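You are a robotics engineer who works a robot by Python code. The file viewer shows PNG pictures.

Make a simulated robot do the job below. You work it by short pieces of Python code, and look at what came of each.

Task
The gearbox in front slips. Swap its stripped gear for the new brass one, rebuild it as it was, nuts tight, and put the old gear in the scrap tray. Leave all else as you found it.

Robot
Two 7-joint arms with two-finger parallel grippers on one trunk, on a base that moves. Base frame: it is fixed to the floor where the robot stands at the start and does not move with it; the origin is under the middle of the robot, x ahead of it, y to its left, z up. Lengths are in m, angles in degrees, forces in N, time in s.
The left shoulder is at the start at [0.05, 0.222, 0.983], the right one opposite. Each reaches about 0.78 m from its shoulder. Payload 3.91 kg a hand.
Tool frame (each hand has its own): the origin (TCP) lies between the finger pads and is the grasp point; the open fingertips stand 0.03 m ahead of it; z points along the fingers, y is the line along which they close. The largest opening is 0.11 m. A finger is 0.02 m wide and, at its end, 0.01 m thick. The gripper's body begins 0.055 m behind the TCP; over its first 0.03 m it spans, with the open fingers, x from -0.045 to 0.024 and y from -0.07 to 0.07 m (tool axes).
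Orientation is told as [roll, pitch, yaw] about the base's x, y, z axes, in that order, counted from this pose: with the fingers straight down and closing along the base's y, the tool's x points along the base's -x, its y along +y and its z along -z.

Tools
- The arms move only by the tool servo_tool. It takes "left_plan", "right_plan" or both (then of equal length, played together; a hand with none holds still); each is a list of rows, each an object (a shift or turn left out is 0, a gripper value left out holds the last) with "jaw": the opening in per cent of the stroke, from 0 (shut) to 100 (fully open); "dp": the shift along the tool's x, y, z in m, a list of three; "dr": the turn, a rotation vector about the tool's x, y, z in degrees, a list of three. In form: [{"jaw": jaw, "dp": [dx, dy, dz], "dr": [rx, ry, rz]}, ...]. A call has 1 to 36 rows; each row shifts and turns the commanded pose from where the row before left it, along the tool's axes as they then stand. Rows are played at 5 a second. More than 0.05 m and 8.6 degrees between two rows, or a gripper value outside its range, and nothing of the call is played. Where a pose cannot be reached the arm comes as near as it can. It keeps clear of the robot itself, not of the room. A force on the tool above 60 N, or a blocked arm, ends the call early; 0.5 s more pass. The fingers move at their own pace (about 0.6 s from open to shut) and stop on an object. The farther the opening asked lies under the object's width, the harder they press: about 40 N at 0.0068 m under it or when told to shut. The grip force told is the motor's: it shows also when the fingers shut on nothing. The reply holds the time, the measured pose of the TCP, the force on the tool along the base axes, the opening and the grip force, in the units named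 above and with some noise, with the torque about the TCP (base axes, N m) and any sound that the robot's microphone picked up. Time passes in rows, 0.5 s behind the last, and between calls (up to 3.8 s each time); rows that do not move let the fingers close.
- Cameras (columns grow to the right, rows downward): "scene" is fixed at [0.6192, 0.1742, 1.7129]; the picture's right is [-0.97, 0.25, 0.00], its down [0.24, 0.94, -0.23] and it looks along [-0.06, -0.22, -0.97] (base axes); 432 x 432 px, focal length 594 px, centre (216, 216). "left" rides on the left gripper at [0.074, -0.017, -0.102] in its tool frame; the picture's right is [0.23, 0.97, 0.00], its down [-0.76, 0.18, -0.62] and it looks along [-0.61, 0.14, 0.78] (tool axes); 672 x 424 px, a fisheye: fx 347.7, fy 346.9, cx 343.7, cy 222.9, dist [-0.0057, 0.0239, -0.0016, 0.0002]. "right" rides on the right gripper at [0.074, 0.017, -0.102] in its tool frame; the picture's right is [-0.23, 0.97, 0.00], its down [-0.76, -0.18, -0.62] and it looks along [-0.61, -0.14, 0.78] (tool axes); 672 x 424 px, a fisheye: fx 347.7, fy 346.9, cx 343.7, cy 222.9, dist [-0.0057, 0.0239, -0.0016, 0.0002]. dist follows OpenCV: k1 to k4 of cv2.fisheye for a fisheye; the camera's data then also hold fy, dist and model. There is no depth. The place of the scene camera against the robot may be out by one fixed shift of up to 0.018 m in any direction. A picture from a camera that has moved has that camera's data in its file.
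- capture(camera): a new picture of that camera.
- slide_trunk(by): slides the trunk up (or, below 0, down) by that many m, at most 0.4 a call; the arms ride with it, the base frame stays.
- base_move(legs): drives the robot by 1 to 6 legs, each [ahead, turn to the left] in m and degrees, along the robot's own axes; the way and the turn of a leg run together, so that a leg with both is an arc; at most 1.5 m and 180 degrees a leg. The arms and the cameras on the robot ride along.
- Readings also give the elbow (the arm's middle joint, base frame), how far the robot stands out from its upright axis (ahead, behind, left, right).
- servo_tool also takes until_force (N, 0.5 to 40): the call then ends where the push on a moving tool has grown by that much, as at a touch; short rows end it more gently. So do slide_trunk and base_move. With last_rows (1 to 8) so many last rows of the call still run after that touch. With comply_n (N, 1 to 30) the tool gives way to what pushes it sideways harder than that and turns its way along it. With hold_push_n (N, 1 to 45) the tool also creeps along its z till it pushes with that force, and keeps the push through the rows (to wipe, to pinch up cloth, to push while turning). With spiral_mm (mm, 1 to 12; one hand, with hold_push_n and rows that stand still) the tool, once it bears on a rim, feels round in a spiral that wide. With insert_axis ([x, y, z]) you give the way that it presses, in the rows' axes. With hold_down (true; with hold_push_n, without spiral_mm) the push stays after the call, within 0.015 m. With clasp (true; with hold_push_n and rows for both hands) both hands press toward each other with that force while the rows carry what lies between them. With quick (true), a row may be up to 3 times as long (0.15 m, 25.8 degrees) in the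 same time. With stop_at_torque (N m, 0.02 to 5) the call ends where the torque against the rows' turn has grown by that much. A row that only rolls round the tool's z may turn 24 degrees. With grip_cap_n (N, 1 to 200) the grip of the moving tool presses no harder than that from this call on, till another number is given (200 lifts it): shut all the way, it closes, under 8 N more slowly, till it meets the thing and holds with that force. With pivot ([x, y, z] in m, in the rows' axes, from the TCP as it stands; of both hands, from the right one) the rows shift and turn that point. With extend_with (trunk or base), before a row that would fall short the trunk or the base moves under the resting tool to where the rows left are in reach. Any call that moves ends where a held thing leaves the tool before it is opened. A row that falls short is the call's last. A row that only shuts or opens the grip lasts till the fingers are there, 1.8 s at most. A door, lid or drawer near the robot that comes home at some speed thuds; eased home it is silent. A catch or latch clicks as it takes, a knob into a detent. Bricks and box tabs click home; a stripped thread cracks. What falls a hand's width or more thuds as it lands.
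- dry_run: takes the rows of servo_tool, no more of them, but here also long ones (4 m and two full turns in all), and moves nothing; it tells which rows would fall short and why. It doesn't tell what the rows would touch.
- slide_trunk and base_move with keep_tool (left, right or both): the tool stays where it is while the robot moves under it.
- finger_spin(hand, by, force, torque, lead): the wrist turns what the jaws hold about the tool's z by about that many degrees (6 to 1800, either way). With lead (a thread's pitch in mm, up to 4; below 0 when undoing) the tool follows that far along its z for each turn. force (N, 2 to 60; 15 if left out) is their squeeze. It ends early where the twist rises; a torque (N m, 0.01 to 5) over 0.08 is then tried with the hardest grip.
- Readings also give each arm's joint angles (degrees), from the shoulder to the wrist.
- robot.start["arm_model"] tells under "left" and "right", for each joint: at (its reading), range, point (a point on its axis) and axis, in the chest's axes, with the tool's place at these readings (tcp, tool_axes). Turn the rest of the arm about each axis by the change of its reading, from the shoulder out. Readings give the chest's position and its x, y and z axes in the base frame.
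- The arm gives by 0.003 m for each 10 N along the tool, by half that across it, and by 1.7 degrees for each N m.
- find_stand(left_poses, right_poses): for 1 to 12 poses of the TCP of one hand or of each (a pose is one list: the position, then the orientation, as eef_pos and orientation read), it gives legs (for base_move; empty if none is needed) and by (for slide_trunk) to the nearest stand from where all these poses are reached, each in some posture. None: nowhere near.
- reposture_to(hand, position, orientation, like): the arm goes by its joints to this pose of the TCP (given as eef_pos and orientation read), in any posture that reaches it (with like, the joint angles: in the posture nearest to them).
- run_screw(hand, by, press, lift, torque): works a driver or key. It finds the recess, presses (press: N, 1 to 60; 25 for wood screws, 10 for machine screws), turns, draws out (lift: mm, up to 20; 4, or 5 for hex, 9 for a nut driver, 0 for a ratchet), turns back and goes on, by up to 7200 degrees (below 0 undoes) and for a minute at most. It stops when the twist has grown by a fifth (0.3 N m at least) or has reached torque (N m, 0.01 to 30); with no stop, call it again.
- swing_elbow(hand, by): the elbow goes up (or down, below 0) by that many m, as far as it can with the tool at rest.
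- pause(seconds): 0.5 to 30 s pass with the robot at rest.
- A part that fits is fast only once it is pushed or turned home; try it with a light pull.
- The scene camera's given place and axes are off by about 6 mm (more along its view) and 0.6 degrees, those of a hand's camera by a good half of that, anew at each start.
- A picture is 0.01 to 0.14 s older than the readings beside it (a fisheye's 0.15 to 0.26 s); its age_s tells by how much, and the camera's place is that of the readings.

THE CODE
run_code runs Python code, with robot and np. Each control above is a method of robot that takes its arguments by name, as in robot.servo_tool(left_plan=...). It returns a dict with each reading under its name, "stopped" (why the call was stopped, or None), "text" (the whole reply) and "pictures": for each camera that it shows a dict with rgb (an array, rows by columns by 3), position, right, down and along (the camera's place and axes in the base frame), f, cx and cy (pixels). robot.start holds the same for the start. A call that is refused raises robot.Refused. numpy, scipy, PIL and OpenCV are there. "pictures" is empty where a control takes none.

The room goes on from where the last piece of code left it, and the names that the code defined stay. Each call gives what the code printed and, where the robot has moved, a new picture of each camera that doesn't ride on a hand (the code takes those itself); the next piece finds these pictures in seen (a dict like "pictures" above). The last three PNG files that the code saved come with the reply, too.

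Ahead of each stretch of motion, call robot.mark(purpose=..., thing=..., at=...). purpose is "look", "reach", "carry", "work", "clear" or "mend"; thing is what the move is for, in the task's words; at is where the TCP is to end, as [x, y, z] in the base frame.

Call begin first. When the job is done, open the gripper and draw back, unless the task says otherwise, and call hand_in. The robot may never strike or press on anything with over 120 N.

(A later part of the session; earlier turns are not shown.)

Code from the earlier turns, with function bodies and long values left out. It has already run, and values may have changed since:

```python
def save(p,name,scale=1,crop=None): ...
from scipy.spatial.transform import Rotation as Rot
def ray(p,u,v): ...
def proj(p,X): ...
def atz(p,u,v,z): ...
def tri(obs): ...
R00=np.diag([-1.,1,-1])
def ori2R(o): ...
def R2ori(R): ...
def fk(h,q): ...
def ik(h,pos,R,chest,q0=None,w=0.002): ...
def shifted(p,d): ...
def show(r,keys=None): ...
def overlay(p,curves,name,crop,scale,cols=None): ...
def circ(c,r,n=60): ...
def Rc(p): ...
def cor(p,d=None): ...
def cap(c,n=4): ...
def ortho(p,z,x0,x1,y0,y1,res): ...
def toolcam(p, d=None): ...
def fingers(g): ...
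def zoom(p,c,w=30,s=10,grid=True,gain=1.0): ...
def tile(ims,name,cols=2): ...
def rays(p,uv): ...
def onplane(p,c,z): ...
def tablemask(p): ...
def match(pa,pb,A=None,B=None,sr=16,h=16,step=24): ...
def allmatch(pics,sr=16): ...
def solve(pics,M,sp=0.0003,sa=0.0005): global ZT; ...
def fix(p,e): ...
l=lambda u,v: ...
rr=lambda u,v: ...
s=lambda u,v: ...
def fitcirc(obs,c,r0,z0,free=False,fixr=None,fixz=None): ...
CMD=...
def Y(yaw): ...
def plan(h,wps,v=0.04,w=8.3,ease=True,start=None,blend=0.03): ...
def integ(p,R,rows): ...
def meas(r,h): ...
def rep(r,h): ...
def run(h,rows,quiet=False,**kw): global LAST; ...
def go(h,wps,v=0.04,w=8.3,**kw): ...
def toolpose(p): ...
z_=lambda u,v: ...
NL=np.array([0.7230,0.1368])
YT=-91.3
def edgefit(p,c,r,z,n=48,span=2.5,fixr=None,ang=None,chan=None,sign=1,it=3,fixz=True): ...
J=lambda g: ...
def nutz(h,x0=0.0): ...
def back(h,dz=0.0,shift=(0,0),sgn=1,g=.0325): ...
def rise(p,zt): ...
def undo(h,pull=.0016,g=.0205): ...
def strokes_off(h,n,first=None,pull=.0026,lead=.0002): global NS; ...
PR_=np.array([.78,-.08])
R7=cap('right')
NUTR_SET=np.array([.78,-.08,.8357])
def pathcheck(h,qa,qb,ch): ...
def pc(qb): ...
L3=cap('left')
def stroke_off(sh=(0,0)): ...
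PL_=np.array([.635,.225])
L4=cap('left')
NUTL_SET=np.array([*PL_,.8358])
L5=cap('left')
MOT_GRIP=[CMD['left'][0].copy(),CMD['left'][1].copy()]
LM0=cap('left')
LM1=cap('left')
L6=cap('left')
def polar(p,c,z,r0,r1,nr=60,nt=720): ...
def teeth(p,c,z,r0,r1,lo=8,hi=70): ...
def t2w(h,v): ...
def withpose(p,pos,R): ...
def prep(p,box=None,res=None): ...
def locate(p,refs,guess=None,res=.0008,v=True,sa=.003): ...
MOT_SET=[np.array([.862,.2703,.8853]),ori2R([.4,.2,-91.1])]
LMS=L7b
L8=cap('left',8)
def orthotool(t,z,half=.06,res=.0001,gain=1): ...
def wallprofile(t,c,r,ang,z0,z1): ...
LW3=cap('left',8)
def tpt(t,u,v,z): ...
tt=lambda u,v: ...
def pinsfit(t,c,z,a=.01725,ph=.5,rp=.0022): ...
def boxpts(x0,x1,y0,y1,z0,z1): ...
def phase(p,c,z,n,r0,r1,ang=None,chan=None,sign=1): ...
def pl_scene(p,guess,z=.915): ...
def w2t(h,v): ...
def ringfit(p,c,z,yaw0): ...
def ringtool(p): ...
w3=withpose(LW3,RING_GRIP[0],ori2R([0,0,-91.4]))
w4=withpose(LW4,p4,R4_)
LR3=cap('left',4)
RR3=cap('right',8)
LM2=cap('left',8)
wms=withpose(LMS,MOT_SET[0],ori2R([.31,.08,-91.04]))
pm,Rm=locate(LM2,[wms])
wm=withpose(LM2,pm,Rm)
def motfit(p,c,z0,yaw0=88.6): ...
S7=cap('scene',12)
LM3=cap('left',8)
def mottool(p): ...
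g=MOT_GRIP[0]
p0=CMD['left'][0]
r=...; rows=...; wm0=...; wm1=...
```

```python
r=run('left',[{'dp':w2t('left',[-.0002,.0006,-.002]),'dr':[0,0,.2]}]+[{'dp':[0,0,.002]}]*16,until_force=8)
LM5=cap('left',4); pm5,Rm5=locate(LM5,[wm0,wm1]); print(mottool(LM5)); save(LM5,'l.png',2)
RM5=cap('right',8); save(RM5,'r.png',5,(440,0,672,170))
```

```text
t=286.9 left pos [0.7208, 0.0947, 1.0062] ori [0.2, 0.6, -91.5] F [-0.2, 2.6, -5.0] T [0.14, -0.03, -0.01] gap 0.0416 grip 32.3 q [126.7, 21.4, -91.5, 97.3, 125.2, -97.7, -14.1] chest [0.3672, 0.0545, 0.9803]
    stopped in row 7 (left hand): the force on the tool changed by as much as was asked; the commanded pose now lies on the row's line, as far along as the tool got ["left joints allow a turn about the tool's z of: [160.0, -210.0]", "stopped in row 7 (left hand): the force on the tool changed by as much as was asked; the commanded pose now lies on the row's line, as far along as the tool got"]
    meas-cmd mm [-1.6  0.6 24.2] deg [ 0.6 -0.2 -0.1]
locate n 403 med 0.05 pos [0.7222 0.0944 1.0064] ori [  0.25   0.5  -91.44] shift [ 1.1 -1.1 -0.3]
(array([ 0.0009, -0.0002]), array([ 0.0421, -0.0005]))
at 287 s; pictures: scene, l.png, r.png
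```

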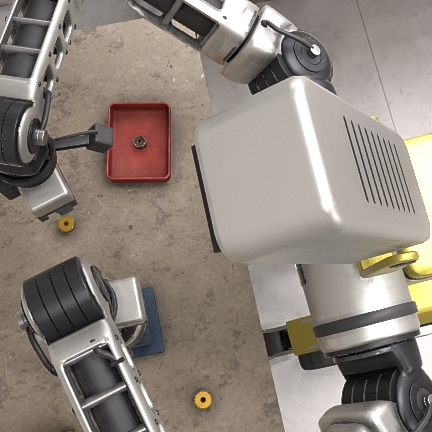

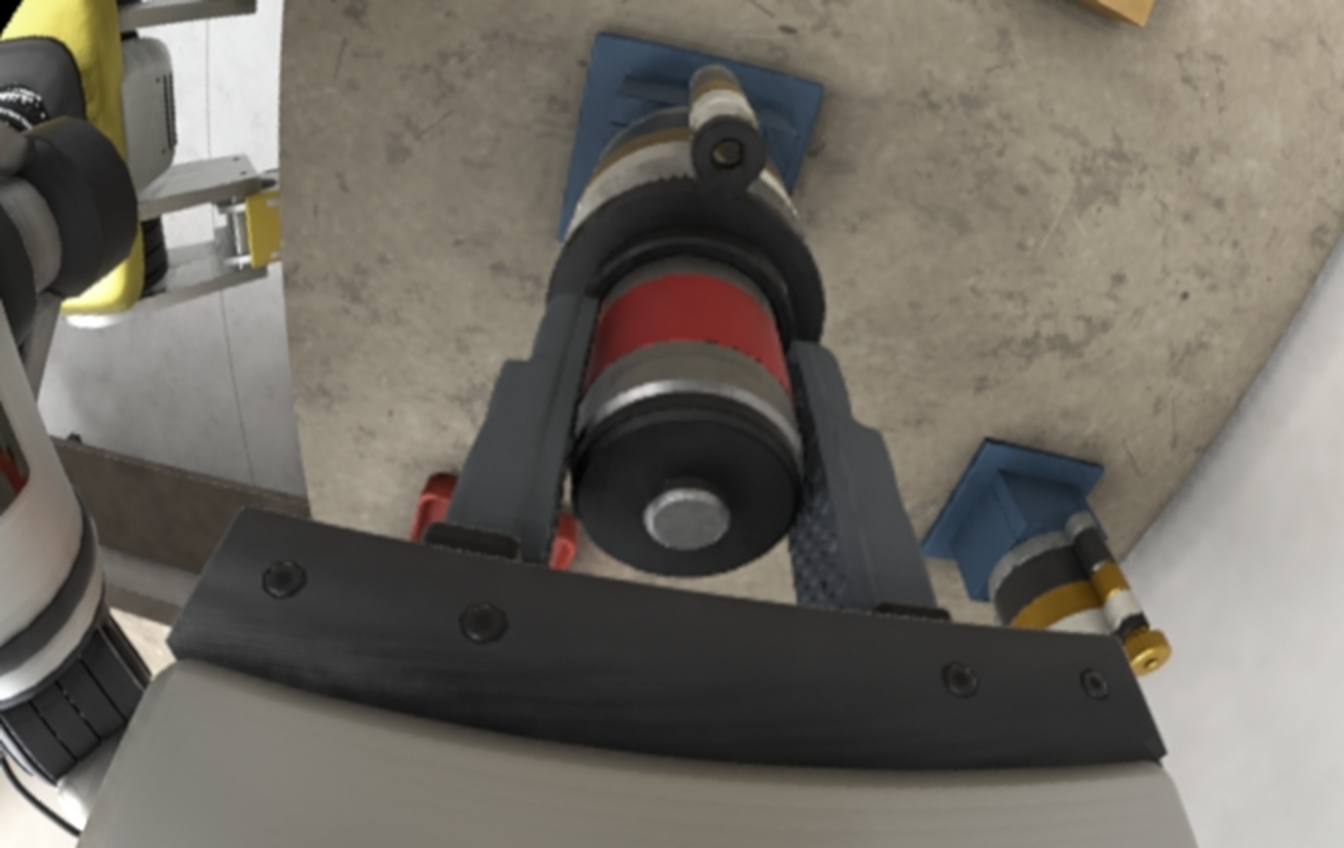

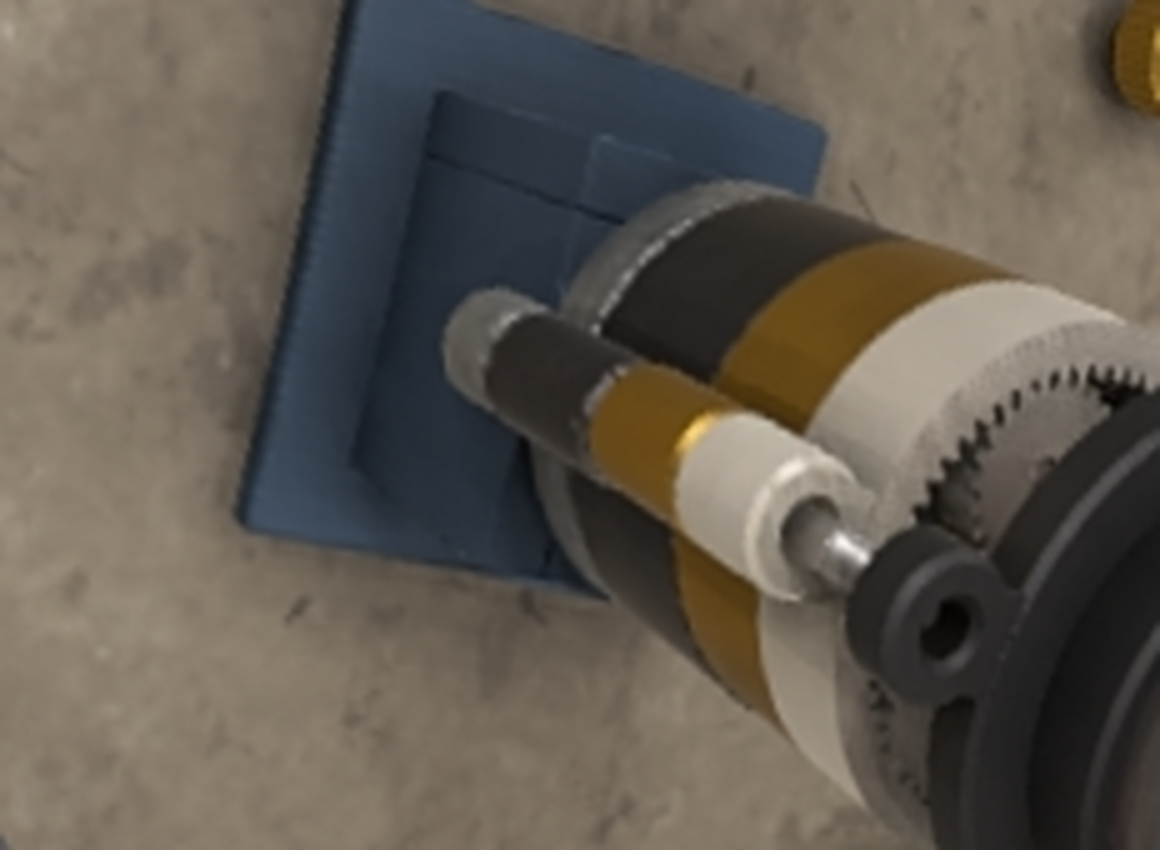

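```python
CMD['left']=[pm5.copy(),Rm5.copy()]
r=run('left',[{'dp':w2t('left',[0,.0005,-.001])}]+[{'dp':[0,0,.002]}]*11,until_force=9)
LM6=cap('left',4); pm6,Rm6=locate(LM6,[wm0,wm1]); print(mottool(LM6)); save(LM6,'l.png',2)
RM6=cap('right',8); save(RM6,'r.png',5,(440,0,672,170))
```

```text
t=290.0 left pos [0.7218, 0.0961, 0.9883] ori [0.3, 0.4, -91.5] F [-0.1, 3.4, -2.3] T [0.08, 0.0, -0.04] gap 0.0416 grip 32.6 q [124.9, 22.1, -92.0, 99.8, 123.4, -95.8, -13.1] chest [0.3671, 0.0546, 0.9803]
    stopped in row 12 (left hand): the force on the tool changed by as much as was asked; the commanded pose now lies on the row's line, as far along as the tool got ["left joints allow a turn about the tool's z of: [160.0, -210.0]", "stopped in row 12 (left hand): the force on the tool changed by as much as was asked; the commanded pose now lies on the row's line, as far along as the tool got"]
    meas-cmd mm [-0.5  1.   4.9] deg [-0.1 -0.  -0.1]
locate n 404 med 0.04 pos [0.7224 0.0947 0.9889] ori [  0.21   0.36 -91.55] shift [ 1.6  0.7 -0.5]
(array([ 0.0009, -0.0002]), array([ 0.0427, -0.001 ]))
at 290 s; pictures: scene, l.png, r.png
```

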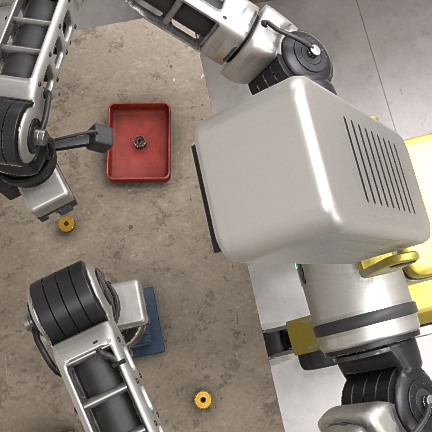

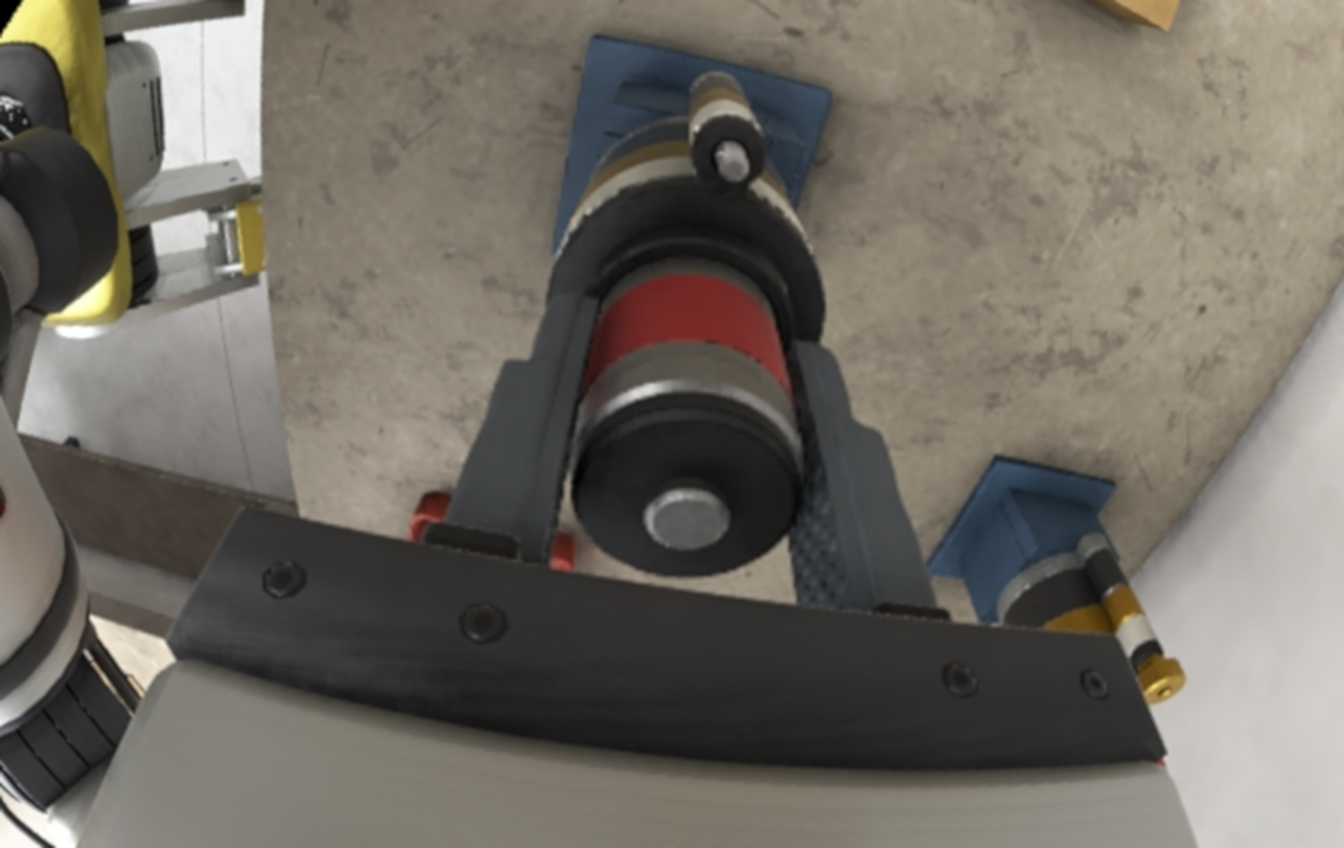

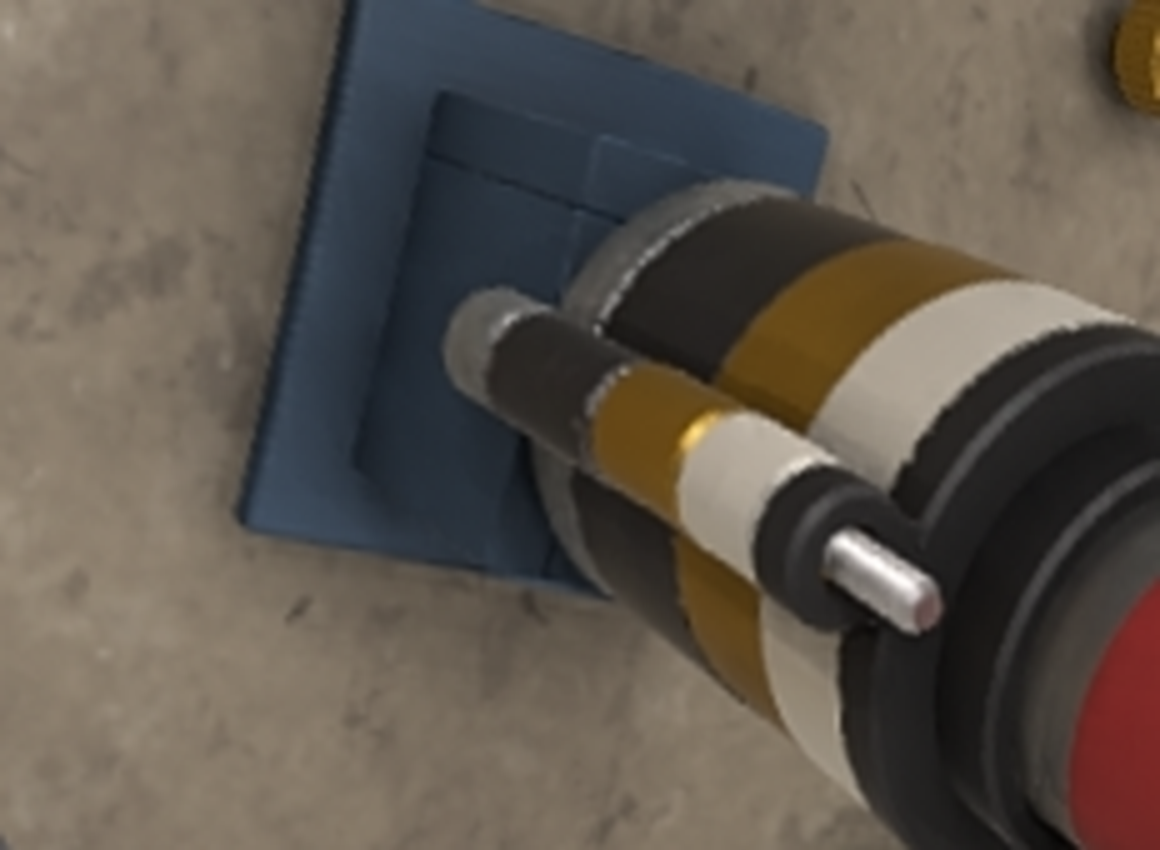

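```python
CMD['left']=[pm6.copy(),Rm6.copy()]
r=run('left',[{'dp':w2t('left',[0,.0003,-.003])},{},{},{}]); LM7=cap('left',4); locate(LM7,[wm0,wm1])
robot.mark(purpose='clear',thing='motor',at=[.7224,.095,1.05])
r=run('left',[{'dp':[0,0,-.002]},{'jaw':J(.062)},{},{'dp':[0,0,-.015]},{'dp':[0,0,-.03]}],quiet=True)
CMD['left'][1]=Rot.from_euler('xyz',[.1,.2,-91.4],degrees=True).as_matrix()@R00
def both(pl,pr_,**kw):
    n=max(len(pl),len(pr_)); pl=pl+[{}]*(n-len(pl)); pr_=pr_+[{}]*(n-len(pr_))
    if kw.pop('dry',False): return robot.dry_run(left_plan=pl,right_plan=pr_)['text']
    r=robot.servo_tool(left_plan=pl,right_plan=pr_,**kw)
    for h,rows in (('left',pl),('right',pr_)):
        CMD[h]=meas(r,h) if r['stopped'] else integ(*CMD[h],rows); rep(r,h)
    return r
pl=plan('left',[([.722,.097,1.052],None,None),([.68,.19,1.04],Y(-75),.04),([.64,.222,.94],Y(-65),None),([*PL_,.87],None,None)],v=.035)+[{},{},{},{}]
pr_=plan('right',[([.775,-.081,.91],Y(-5),.04),([*PR_,.87],Y(-10),None)],v=.015,w=4)
print(both(pl,pr_,dry=True)); print(robot.dry_run(left_plan=pl+[{'dp':[0,0,.034]}])['text'])
```

```text
t=290.9 left pos [0.7219, 0.0962, 0.9882] ori [0.2, 0.3, -91.6] F [-2.2, 2.5, 4.8] T [0.06, 0.02, -0.03] gap 0.0416 grip 31.9 q [124.7, 22.3, -91.9, 99.8, 123.3, -95.7, -13.2] chest [0.3667, 0.0545, 0.9804]
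    None ["left joints allow a turn about the tool's z of: [160.0, -210.0]"]
    meas-cmd mm [-0.5  1.2  2.3] deg [-0.1  0.  -0.1]
locate n 405 med 0.04 pos [0.7224 0.0948 0.9888] ori [  0.23   0.23 -91.57] shift [ 1.6 -1.8  0.2]
every row is in reach
every row is in reach
at 293 s; pictures: scene
```

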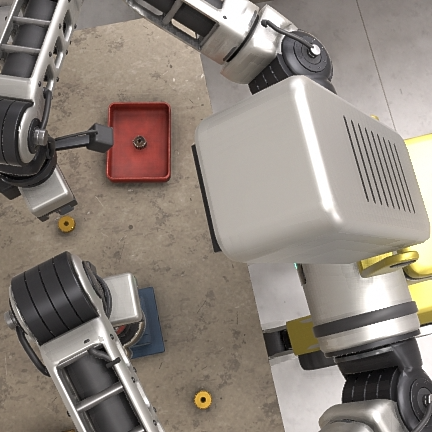

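```python
robot.mark(purpose='reach',thing='nuts',at=[*PL_,.836])
r=both(pl,pr_)
LN0=cap('left',6);RN0=cap('right',6)
NZ=.8355-.0188
out={}
for h,p in (('left',LN0),('right',RN0)):
    t=toolcam(p); z=CMD[h][0][2]-NZ
    out[h]=edgefit(t,[0,0],.0118,z,span=4,sign=-1,chan='y',it=6,ang=(80,280))
    print(h,z,out[h],edgefit(t,out[h][0],.004,z,span=1.5,it=5))
tile([orthotool(toolcam(p),.053,half=.03,res=.0001) for p in (LN0,RN0)],'a.png')
S8=cap('scene',12); save(S8,'s.png',12,(70,275,160,365))
```

```text
t=295.6 left pos [0.6346, 0.2263, 0.8727] ori [0.1, 0.0, -65.1] F [-0.2, -0.2, 0.1] T [0.0, 0.03, 0.01] gap 0.0396 grip 0.0 q [122.0, 54.7, -102.3, 139.7, 112.4, -85.7, 16.8] chest [0.3655, 0.0531, 0.981]
    None ["left joints allow a turn about the tool's z of: [190.0, -170.0]", "right joints allow a turn about the tool's z of: [290.0, -70.0]"]
t=295.6 right pos [0.7812, -0.0803, 0.8704] ori [-0.2, -0.3, -10.0] F [0.2, 0.2, 0.1] T [0.0, -0.01, -0.03] gap 0.0403 grip 0.0 q [108.0, 38.4, -96.9, 106.4, -75.6, 90.4, -102.7] chest [0.3655, 0.0531, 0.981]
    None ["left joints allow a turn about the tool's z of: [190.0, -170.0]", "right joints allow a turn about the tool's z of: [290.0, -70.0]"]
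left 0.053300000000000014 (array([ 0.0008, -0.0011]), np.float64(0.0123), 0.01) (array([ 0.0008, -0.0014]), np.float64(0.0035), 0.15)
right 0.053300000000000014 (array([ 0.0025, -0.0002]), np.float64(0.0124), 0.01) (array([ 0.0026, -0.0003]), np.float64(0.0035), 0.11)
at 296 s; pictures: scene, a.png, s.png
```

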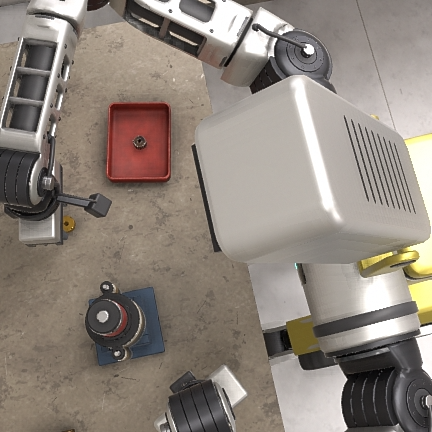

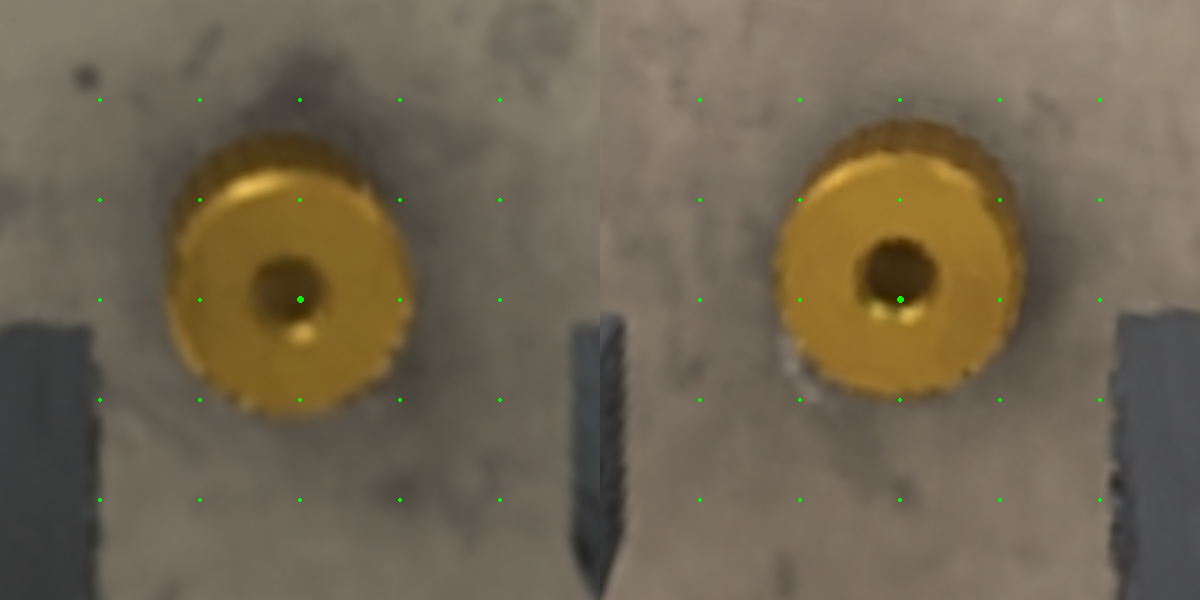

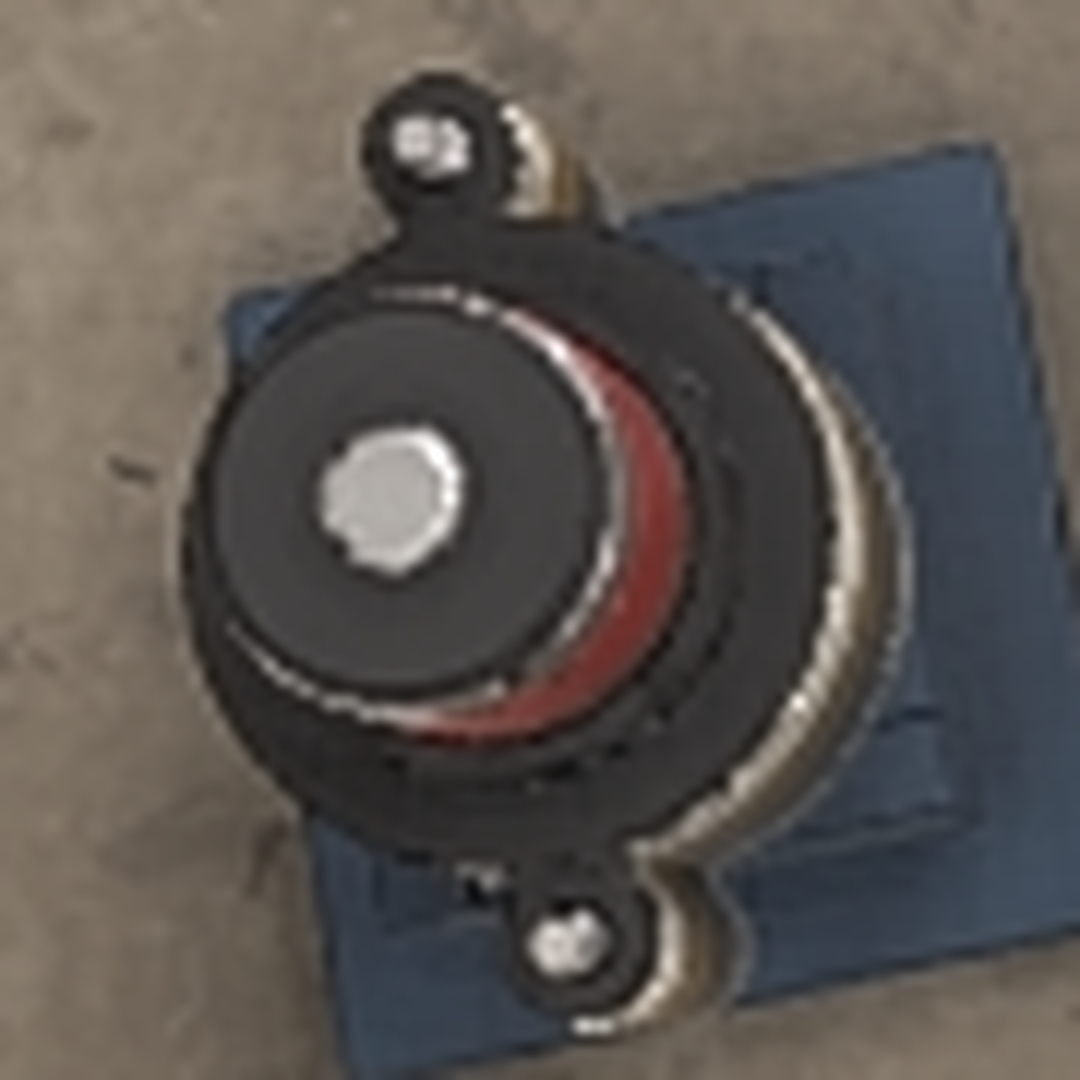

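```python
dz={}
for h,p,ref,pos,yaw in (('left',LN0,L4,NUTL_SET,-65),('right',RN0,R7,NUTR_SET,0)):
    w=withpose(ref,pos,Y(yaw)); pp,RR=locate(p,[w],res=.0006); z=pp[2]-(pos[2]-.0188)
    c=edgefit(toolcam(p),out[h][0],.0123,z,span=2,sign=-1,chan='y',it=4,ang=(80,280))[0]
    c0=edgefit(toolcam(ref),[0,0],.0123,.0188,span=2.5,sign=-1,chan='y',it=5,ang=(125,235),fixr=.0123)[0]
    dz[h]=(c,pp[2]-pos[2]); print(h,c,c0,dz[h])
rowsN=lambda c,d:[{'dp':[c[0],c[1],.012]},{'dp':[0,0,d-.012-.007]},{'dp':[0,0,.007]},{},{'jaw':J(.028)},{'jaw':J(.019)},{},{},{}]
r=both(rowsN(*dz['left']),rowsN(*dz['right']))
LN1=cap('left',6);RN1=cap('right',6)
def nuttool(p,z=.0188): return edgefit(toolcam(p),[0,0],.0123,z,span=2.5,sign=-1,chan='y',it=5,ang=(125,235),fixr=.0123)[0],edgefit(toolcam(p),[0,0],.0036,z,span=1.5,it=5)[:2]
print(nuttool(LN1),nuttool(RN1))
tile([orthotool(toolcam(p),.0188,half=.03,res=.0001) for p in (LN1,RN1)],'a.png')
```

```text
locate n 191 med 0.04 pos [0.6351 0.2258 0.8709] ori [ 2.700e-01  4.000e-02 -6.515e+01] shift [ 1.  -0.4 -1.3]
left [ 0.0004 -0.001 ] [ 0.0016 -0.0002] (array([ 0.0004, -0.001 ]), np.float64(0.03514227969157968))
locate n 245 med 0.04 pos [ 0.7812 -0.08    0.8707] ori [-0.07 -0.29 -9.9 ] shift [-0.4 -1.6 -1.8]
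right [ 0.0022 -0.0002] [0.0008 0.    ] (array([ 0.0022, -0.0002]), np.float64(0.03500487618126502))
t=297.9 left pos [0.6336, 0.2268, 0.8357] ori [0.1, 0.1, -65.1] F [0.7, -0.3, -0.1] T [0.02, -0.02, 0.02] gap 0.0241 grip 23.4 q [118.5, 54.4, -107.2, 142.0, 105.0, -81.5, 18.6] chest [0.3659, 0.053, 0.9788]
    None ["left joints allow a turn about the tool's z of: [190.0, -160.0]", "right joints allow a turn about the tool's z of: [290.0, -70.0]"]
t=297.9 right pos [0.7784, -0.08, 0.8357] ori [-0.2, -0.3, -10.0] F [0.2, 0.5, 0.2] T [0.01, -0.02, 0.0] gap 0.0238 grip 23.9 q [105.9, 38.9, -100.5, 108.6, -78.8, 85.9, -101.7] chest [0.3659, 0.053, 0.9788]
    None ["left joints allow a turn about the tool's z of: [190.0, -160.0]", "right joints allow a turn about the tool's z of: [290.0, -70.0]"]
(array([-0.0004, -0.0002]), (array([-0.0007, -0.0006]), np.float64(0.0038))) (array([-0.0008, -0.0001]), (array([-0.0006,  0.    ]), np.float64(0.0035)))
at 298 s; pictures: scene, a.png
```

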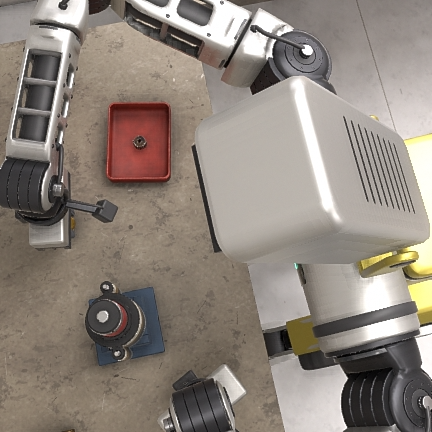

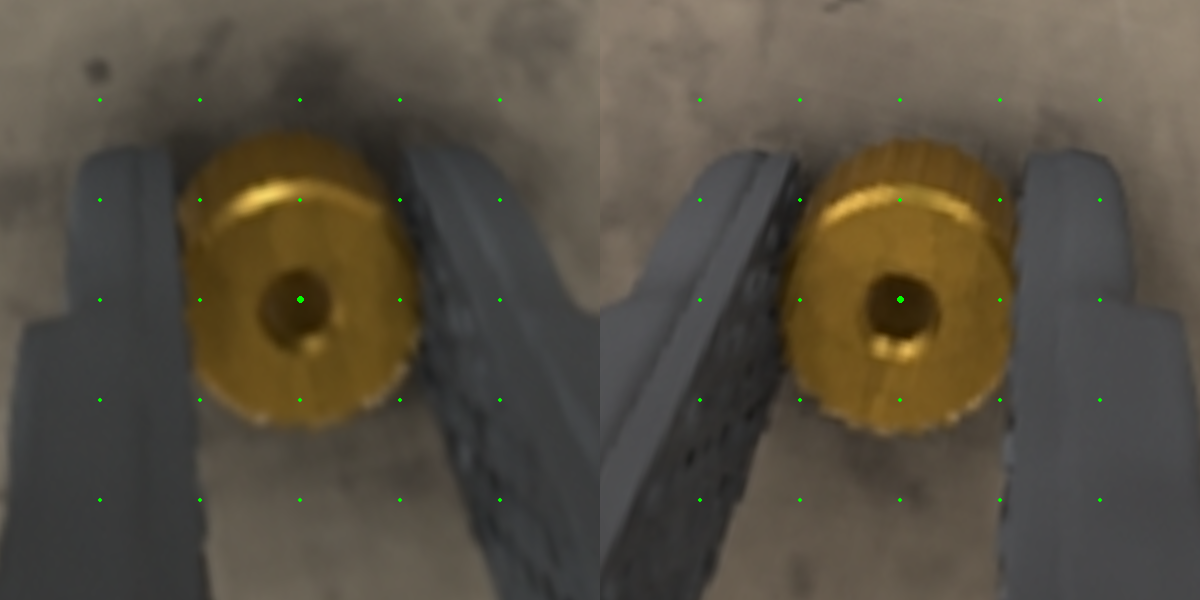

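```python
robot.mark(purpose='carry',thing='left nut',at=[*NL,.98])
pl=plan('left',[([PL_[0],PL_[1],.87],None,None),([.645,.22,.96],None,None),([.70,.165,1.01],Y(-57),None),([.7228,.138,1.008],Y(YT+36),None),([.7228,.1375,.998],None,None)],v=.03)+[{},{},{},{}]
p0=CMD['right'][0]
pr_=plan('right',[([p0[0],p0[1],.87],None,None),([.765,-.075,.97],Y(-10),None)],v=.02)
r=both(pl,pr_)
LN2=cap('left',6); save(LN2,'l.png',2); print(nuttool(LN2))
wl3=withpose(L3,*toolpose(L3)); STL=edgefit(wl3,NL,.0044,.957,span=2.5,it=5)[0]; print('stud in L3 frame',STL)
pn,Rn=locate(LN2,[wl3]); wn=withpose(LN2,pn,Rn)
print('stud in tool',Rn.T@(np.array([*STL,.955])-pn))
orthotool(toolcam(LN2),pn[2]-.9385,half=.03,res=.00006,gain=1.8).save('a.png')
```

```text
t=301.0 left pos [0.7212, 0.1375, 1.0] ori [0.0, 0.1, -55.6] F [-0.8, 0.0, -0.2] T [0.0, 0.0, 0.02] gap 0.0241 grip 23.8 q [129.8, 29.5, -96.3, 102.8, 126.6, -95.9, 17.4] chest [0.366, 0.053, 0.9791]
    None ["left joints allow a turn about the tool's z of: [200.0, -180.0]", "right joints allow a turn about the tool's z of: [300.0, -70.0]"]
t=301.0 right pos [0.7639, -0.0742, 0.9709] ori [-0.2, -0.3, -10.0] F [0.6, -0.4, -0.7] T [0.02, -0.03, -0.04] gap 0.0238 grip 23.7 q [118.9, 36.0, -91.7, 101.0, -64.2, 100.4, -102.9] chest [0.366, 0.053, 0.9791]
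    None ["left joints allow a turn about the tool's z of: [200.0, -180.0]", "right joints allow a turn about the tool's z of: [300.0, -70.0]"]
(array([-0.0005, -0.0006]), (array([-0.0003,  0.0001]), np.float64(0.0035)))
stud in L3 frame [0.7226 0.1371]
locate n 41 med 0.1 pos [0.7191 0.1387 1.0003] ori [  0.23   0.17 -55.53] shift [-2.2 -0.4 -0.6]
stud in tool [-0.00340726  0.0018501   0.04527372]
at 301 s; pictures: scene, l.png, a.png
```

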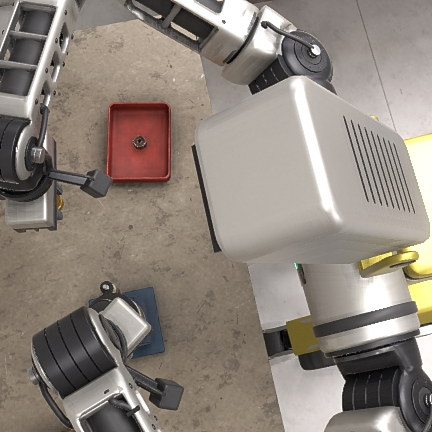

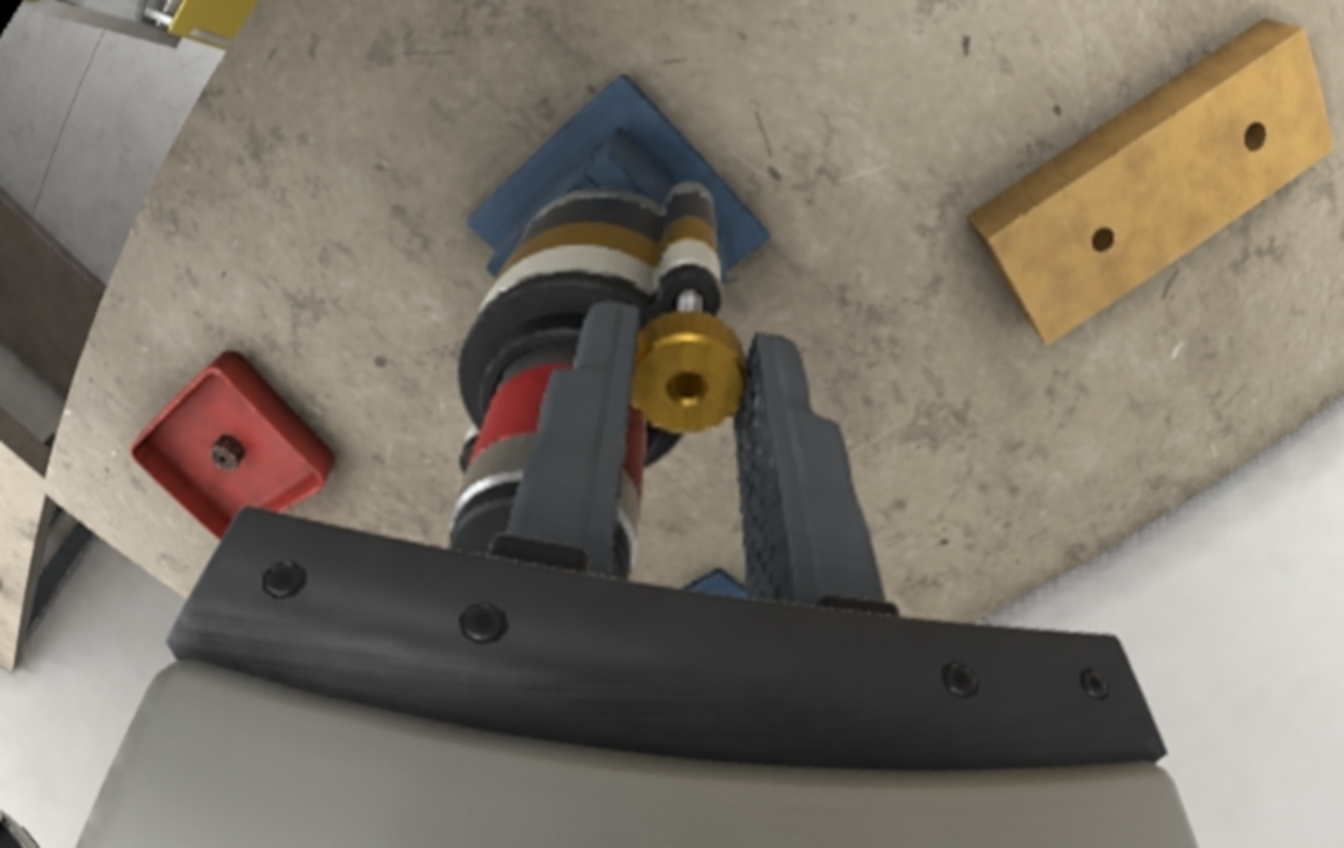

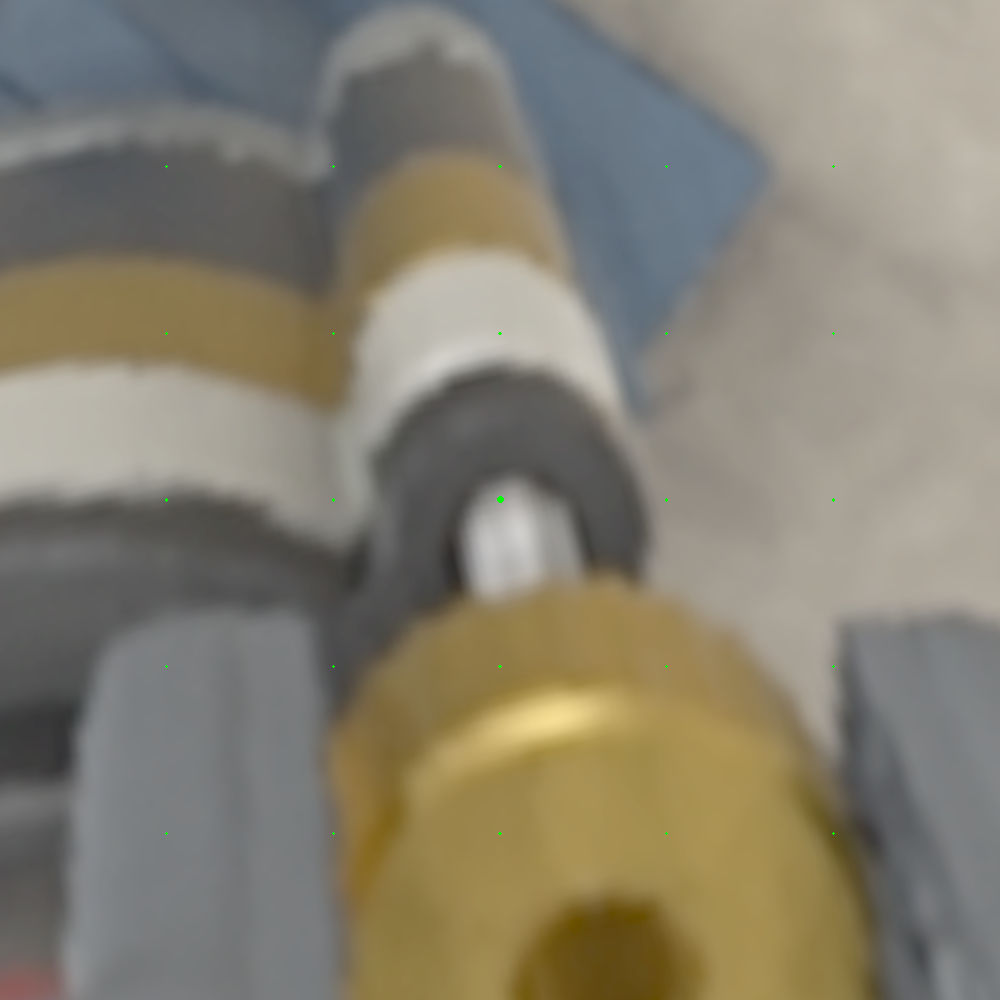

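```python
r=run('left',[{'dp':[-.0015,.0015,.002]}]+[{'dp':[0,0,.002]}]*12,until_force=3.5)
LN3=cap('left',6); save(LN3,'l.png',2); print(nuttool(LN3)); pn3,Rn3=locate(LN3,[wn])
```

```text
t=303.2 left pos [0.723, 0.138, 0.9872] ori [0.0, 0.1, -55.6] F [-1.6, 0.1, 0.2] T [0.05, 0.02, 0.02] gap 0.0241 grip 23.2 q [129.2, 29.6, -98.0, 104.1, 125.7, -93.7, 17.4] chest [0.3663, 0.0531, 0.9812]
    stopped in row 8 (left hand): the force on the tool changed by as much as was asked; the commanded pose now lies on the row's line, as far along as the tool got ["left joints allow a turn about the tool's z of: [200.0, -180.0]", "stopped in row 8 (left hand): the force on the tool changed by as much as was asked; the commanded pose now lies on the row's line, as far along as the tool got"]
    meas-cmd mm [-1.9  0.9 15.2] deg [ 0.1  0.1 -0.3]
(array([-0.0004, -0.0003]), (array([-0.0004, -0.0003]), np.float64(0.0035)))
locate n 222 med 0.05 pos [0.7216 0.138  0.9872] ori [  0.19   0.25 -55.56] shift [-2.1  1.3  0. ]
at 303 s; pictures: scene, l.png
```

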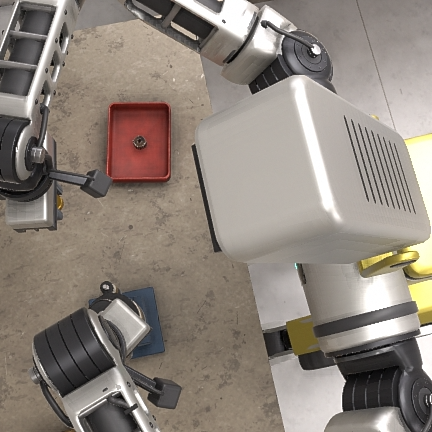

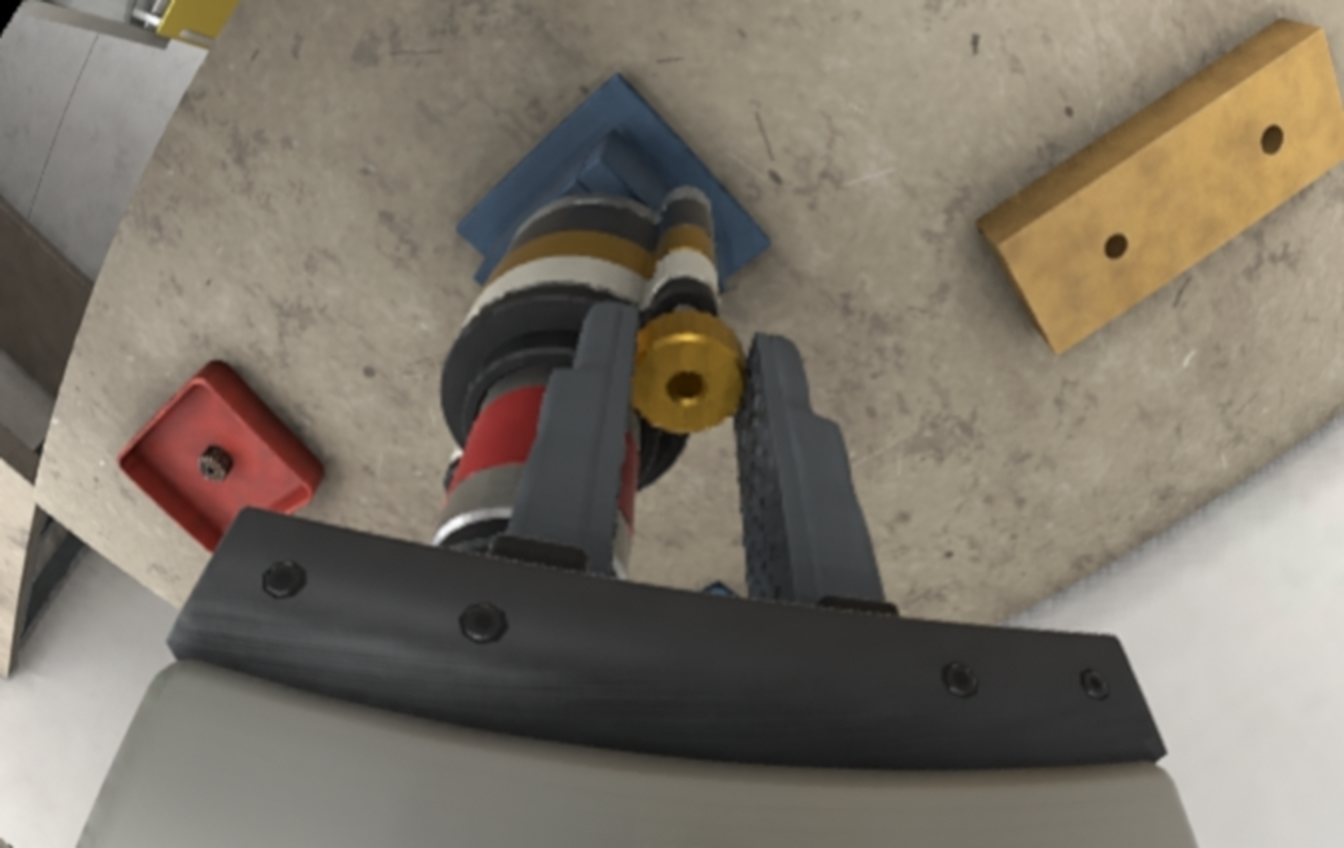

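```python
CMD['left']=[np.array([.7233,.1378,.9872]),Y(YT+36)]
r=run('left',[{'dp':w2t('left',[-.0008,0,-.0005])}]+[{'dp':[0,0,.0015]}]*7,until_force=5)
LN4=cap('left',6); print(nuttool(LN4)); pn4,Rn4=locate(LN4,[wn]); zoom(LN4,(343,170),50,10,grid=False,gain=1.3).save('a.png')
```

```text
t=304.4 left pos [0.7242, 0.138, 0.9864] ori [0.0, 0.1, -55.6] F [-0.5, 1.2, -0.9] T [0.0, 0.02, -0.01] gap 0.0241 grip 24.1 q [129.1, 29.6, -97.9, 104.3, 125.6, -93.7, 17.6] chest [0.3663, 0.0532, 0.9812]
    stopped in row 4 (left hand): the force on the tool changed by as much as was asked; the commanded pose now lies on the row's line, as far along as the tool got ["left joints allow a turn about the tool's z of: [200.0, -180.0]", "stopped in row 4 (left hand): the force on the tool changed by as much as was asked; the commanded pose now lies on the row's line, as far along as the tool got"]
    meas-cmd mm [ 1.7  0.2 10.2] deg [ 0.1  0.1 -0.3]
(array([-0.0004, -0.0003]), (array([-0.0004, -0.0003]), np.float64(0.0035)))
locate n 224 med 0.05 pos [0.721  0.138  0.9863] ori [  0.21   0.26 -55.56] shift [-2.4  0.7 -0.7]
at 304 s; pictures: scene, a.png
```

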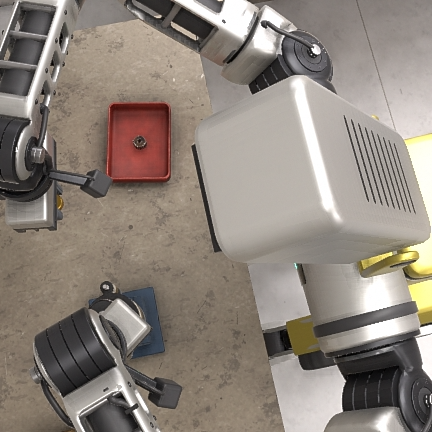

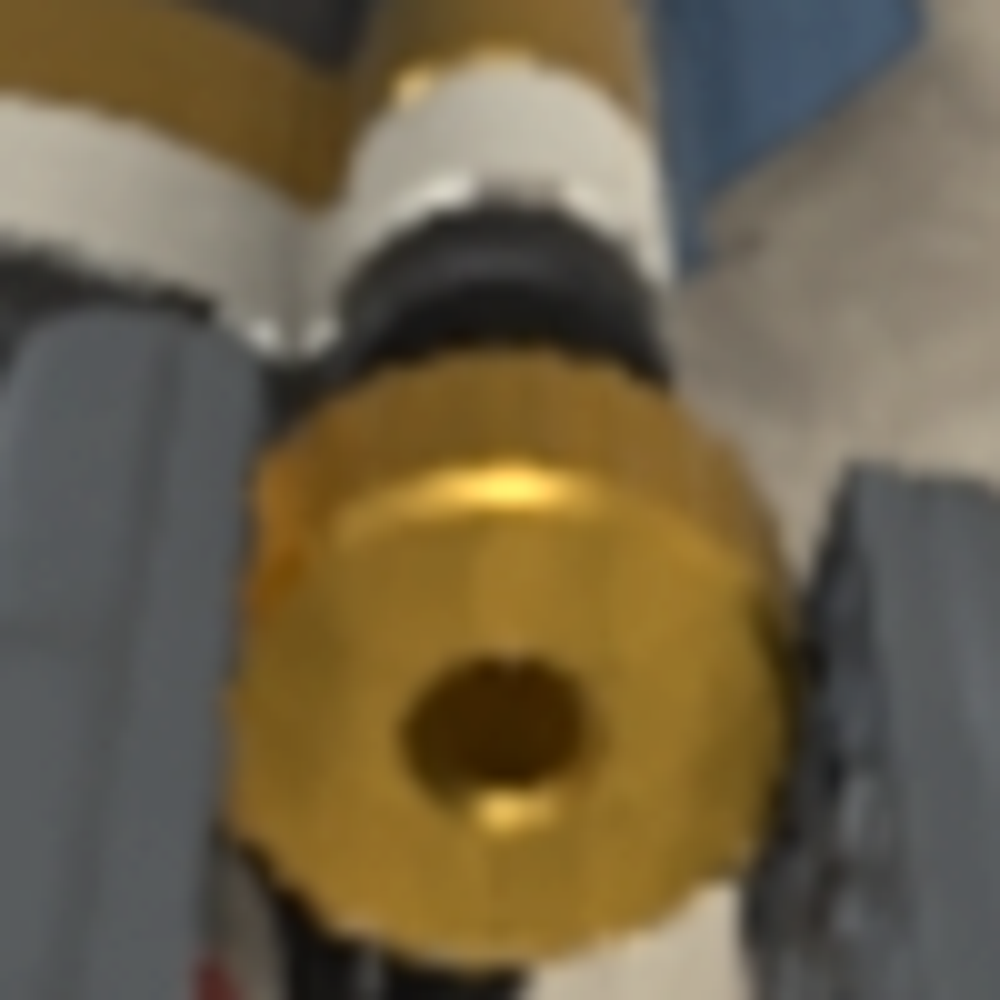

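```python
tile([orthotool(toolcam(LN4),.9863-z,half=.02,res=.00006,gain=1.8) for z in (.9388,.9315,.9155,.9675)],'a.png')
print('right cam view'); RN4=cap('right',6); save(RN4,'r.png',2)
# tie all left pictures near this stud together through the straight-on views
wa=withpose(LM0,MOT_GRIP[0],ori2R([.15,.05,-91.2]))
p5_,R5__=locate(L5,[wa]); w5=withpose(L5,p5_,R5__); p8_,R8__=locate(L8,[wa]); w8=withpose(L8,p8_,R8__)
p3_,R3__=locate(L3,[wa,w5,w8]); w3_=withpose(L3,p3_,R3__)
print('stud by L3',edgefit(w3_,NL,.0044,.957,span=2.5,it=5)[0],'by L8',edgefit(w8,NL,.0043,.9315,span=2,it=5,ang=(-20,200))[0])
for p in (LN2,LN3,LN4):
    a,b=locate(p,[wa,w5,w8]); print('   nut bottom',(a+b@[-.0004,-.0003,.037]).round(4))
```

```text
right cam view
locate n 184 med 0.04 pos [0.722  0.0939 1.0552] ori [  0.15  -0.   -91.06] shift [ 1.2  0.3 -1.6]
locate n 150 med 0.03 pos [0.7227 0.0928 0.9853] ori [-7.000e-02 -9.000e-02 -9.108e+01] shift [ 1.  -0.6  0.7]
locate n 323 med 0.05 pos [0.7252 0.135  0.9938] ori [-4.0000e-02  9.0000e-02 -1.2719e+02] shift [ 1.9 -1.2 -0.6]
stud by L3 [0.7247 0.1361] by L8 [0.7236 0.1361]
locate n 346 med 0.06 pos [0.7214 0.1373 1.0003] ori [  0.07   0.18 -55.56] shift [ 0.2 -1.8 -0.6]
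   nut bottom [0.7214 0.1369 0.9633]
locate n 338 med 0.05 pos [0.7239 0.1365 0.9873] ori [ 5.000e-02  2.700e-01 -5.559e+01] shift [ 0.2 -0.2  0.1]
   nut bottom [0.7238 0.1362 0.9503]
locate n 337 med 0.06 pos [0.7232 0.1366 0.9863] ori [  0.07   0.26 -55.59] shift [-0.1 -0.8 -0.7]
   nut bottom [0.7232 0.1363 0.9493]
at 304 s; pictures: a.png, r.png
```

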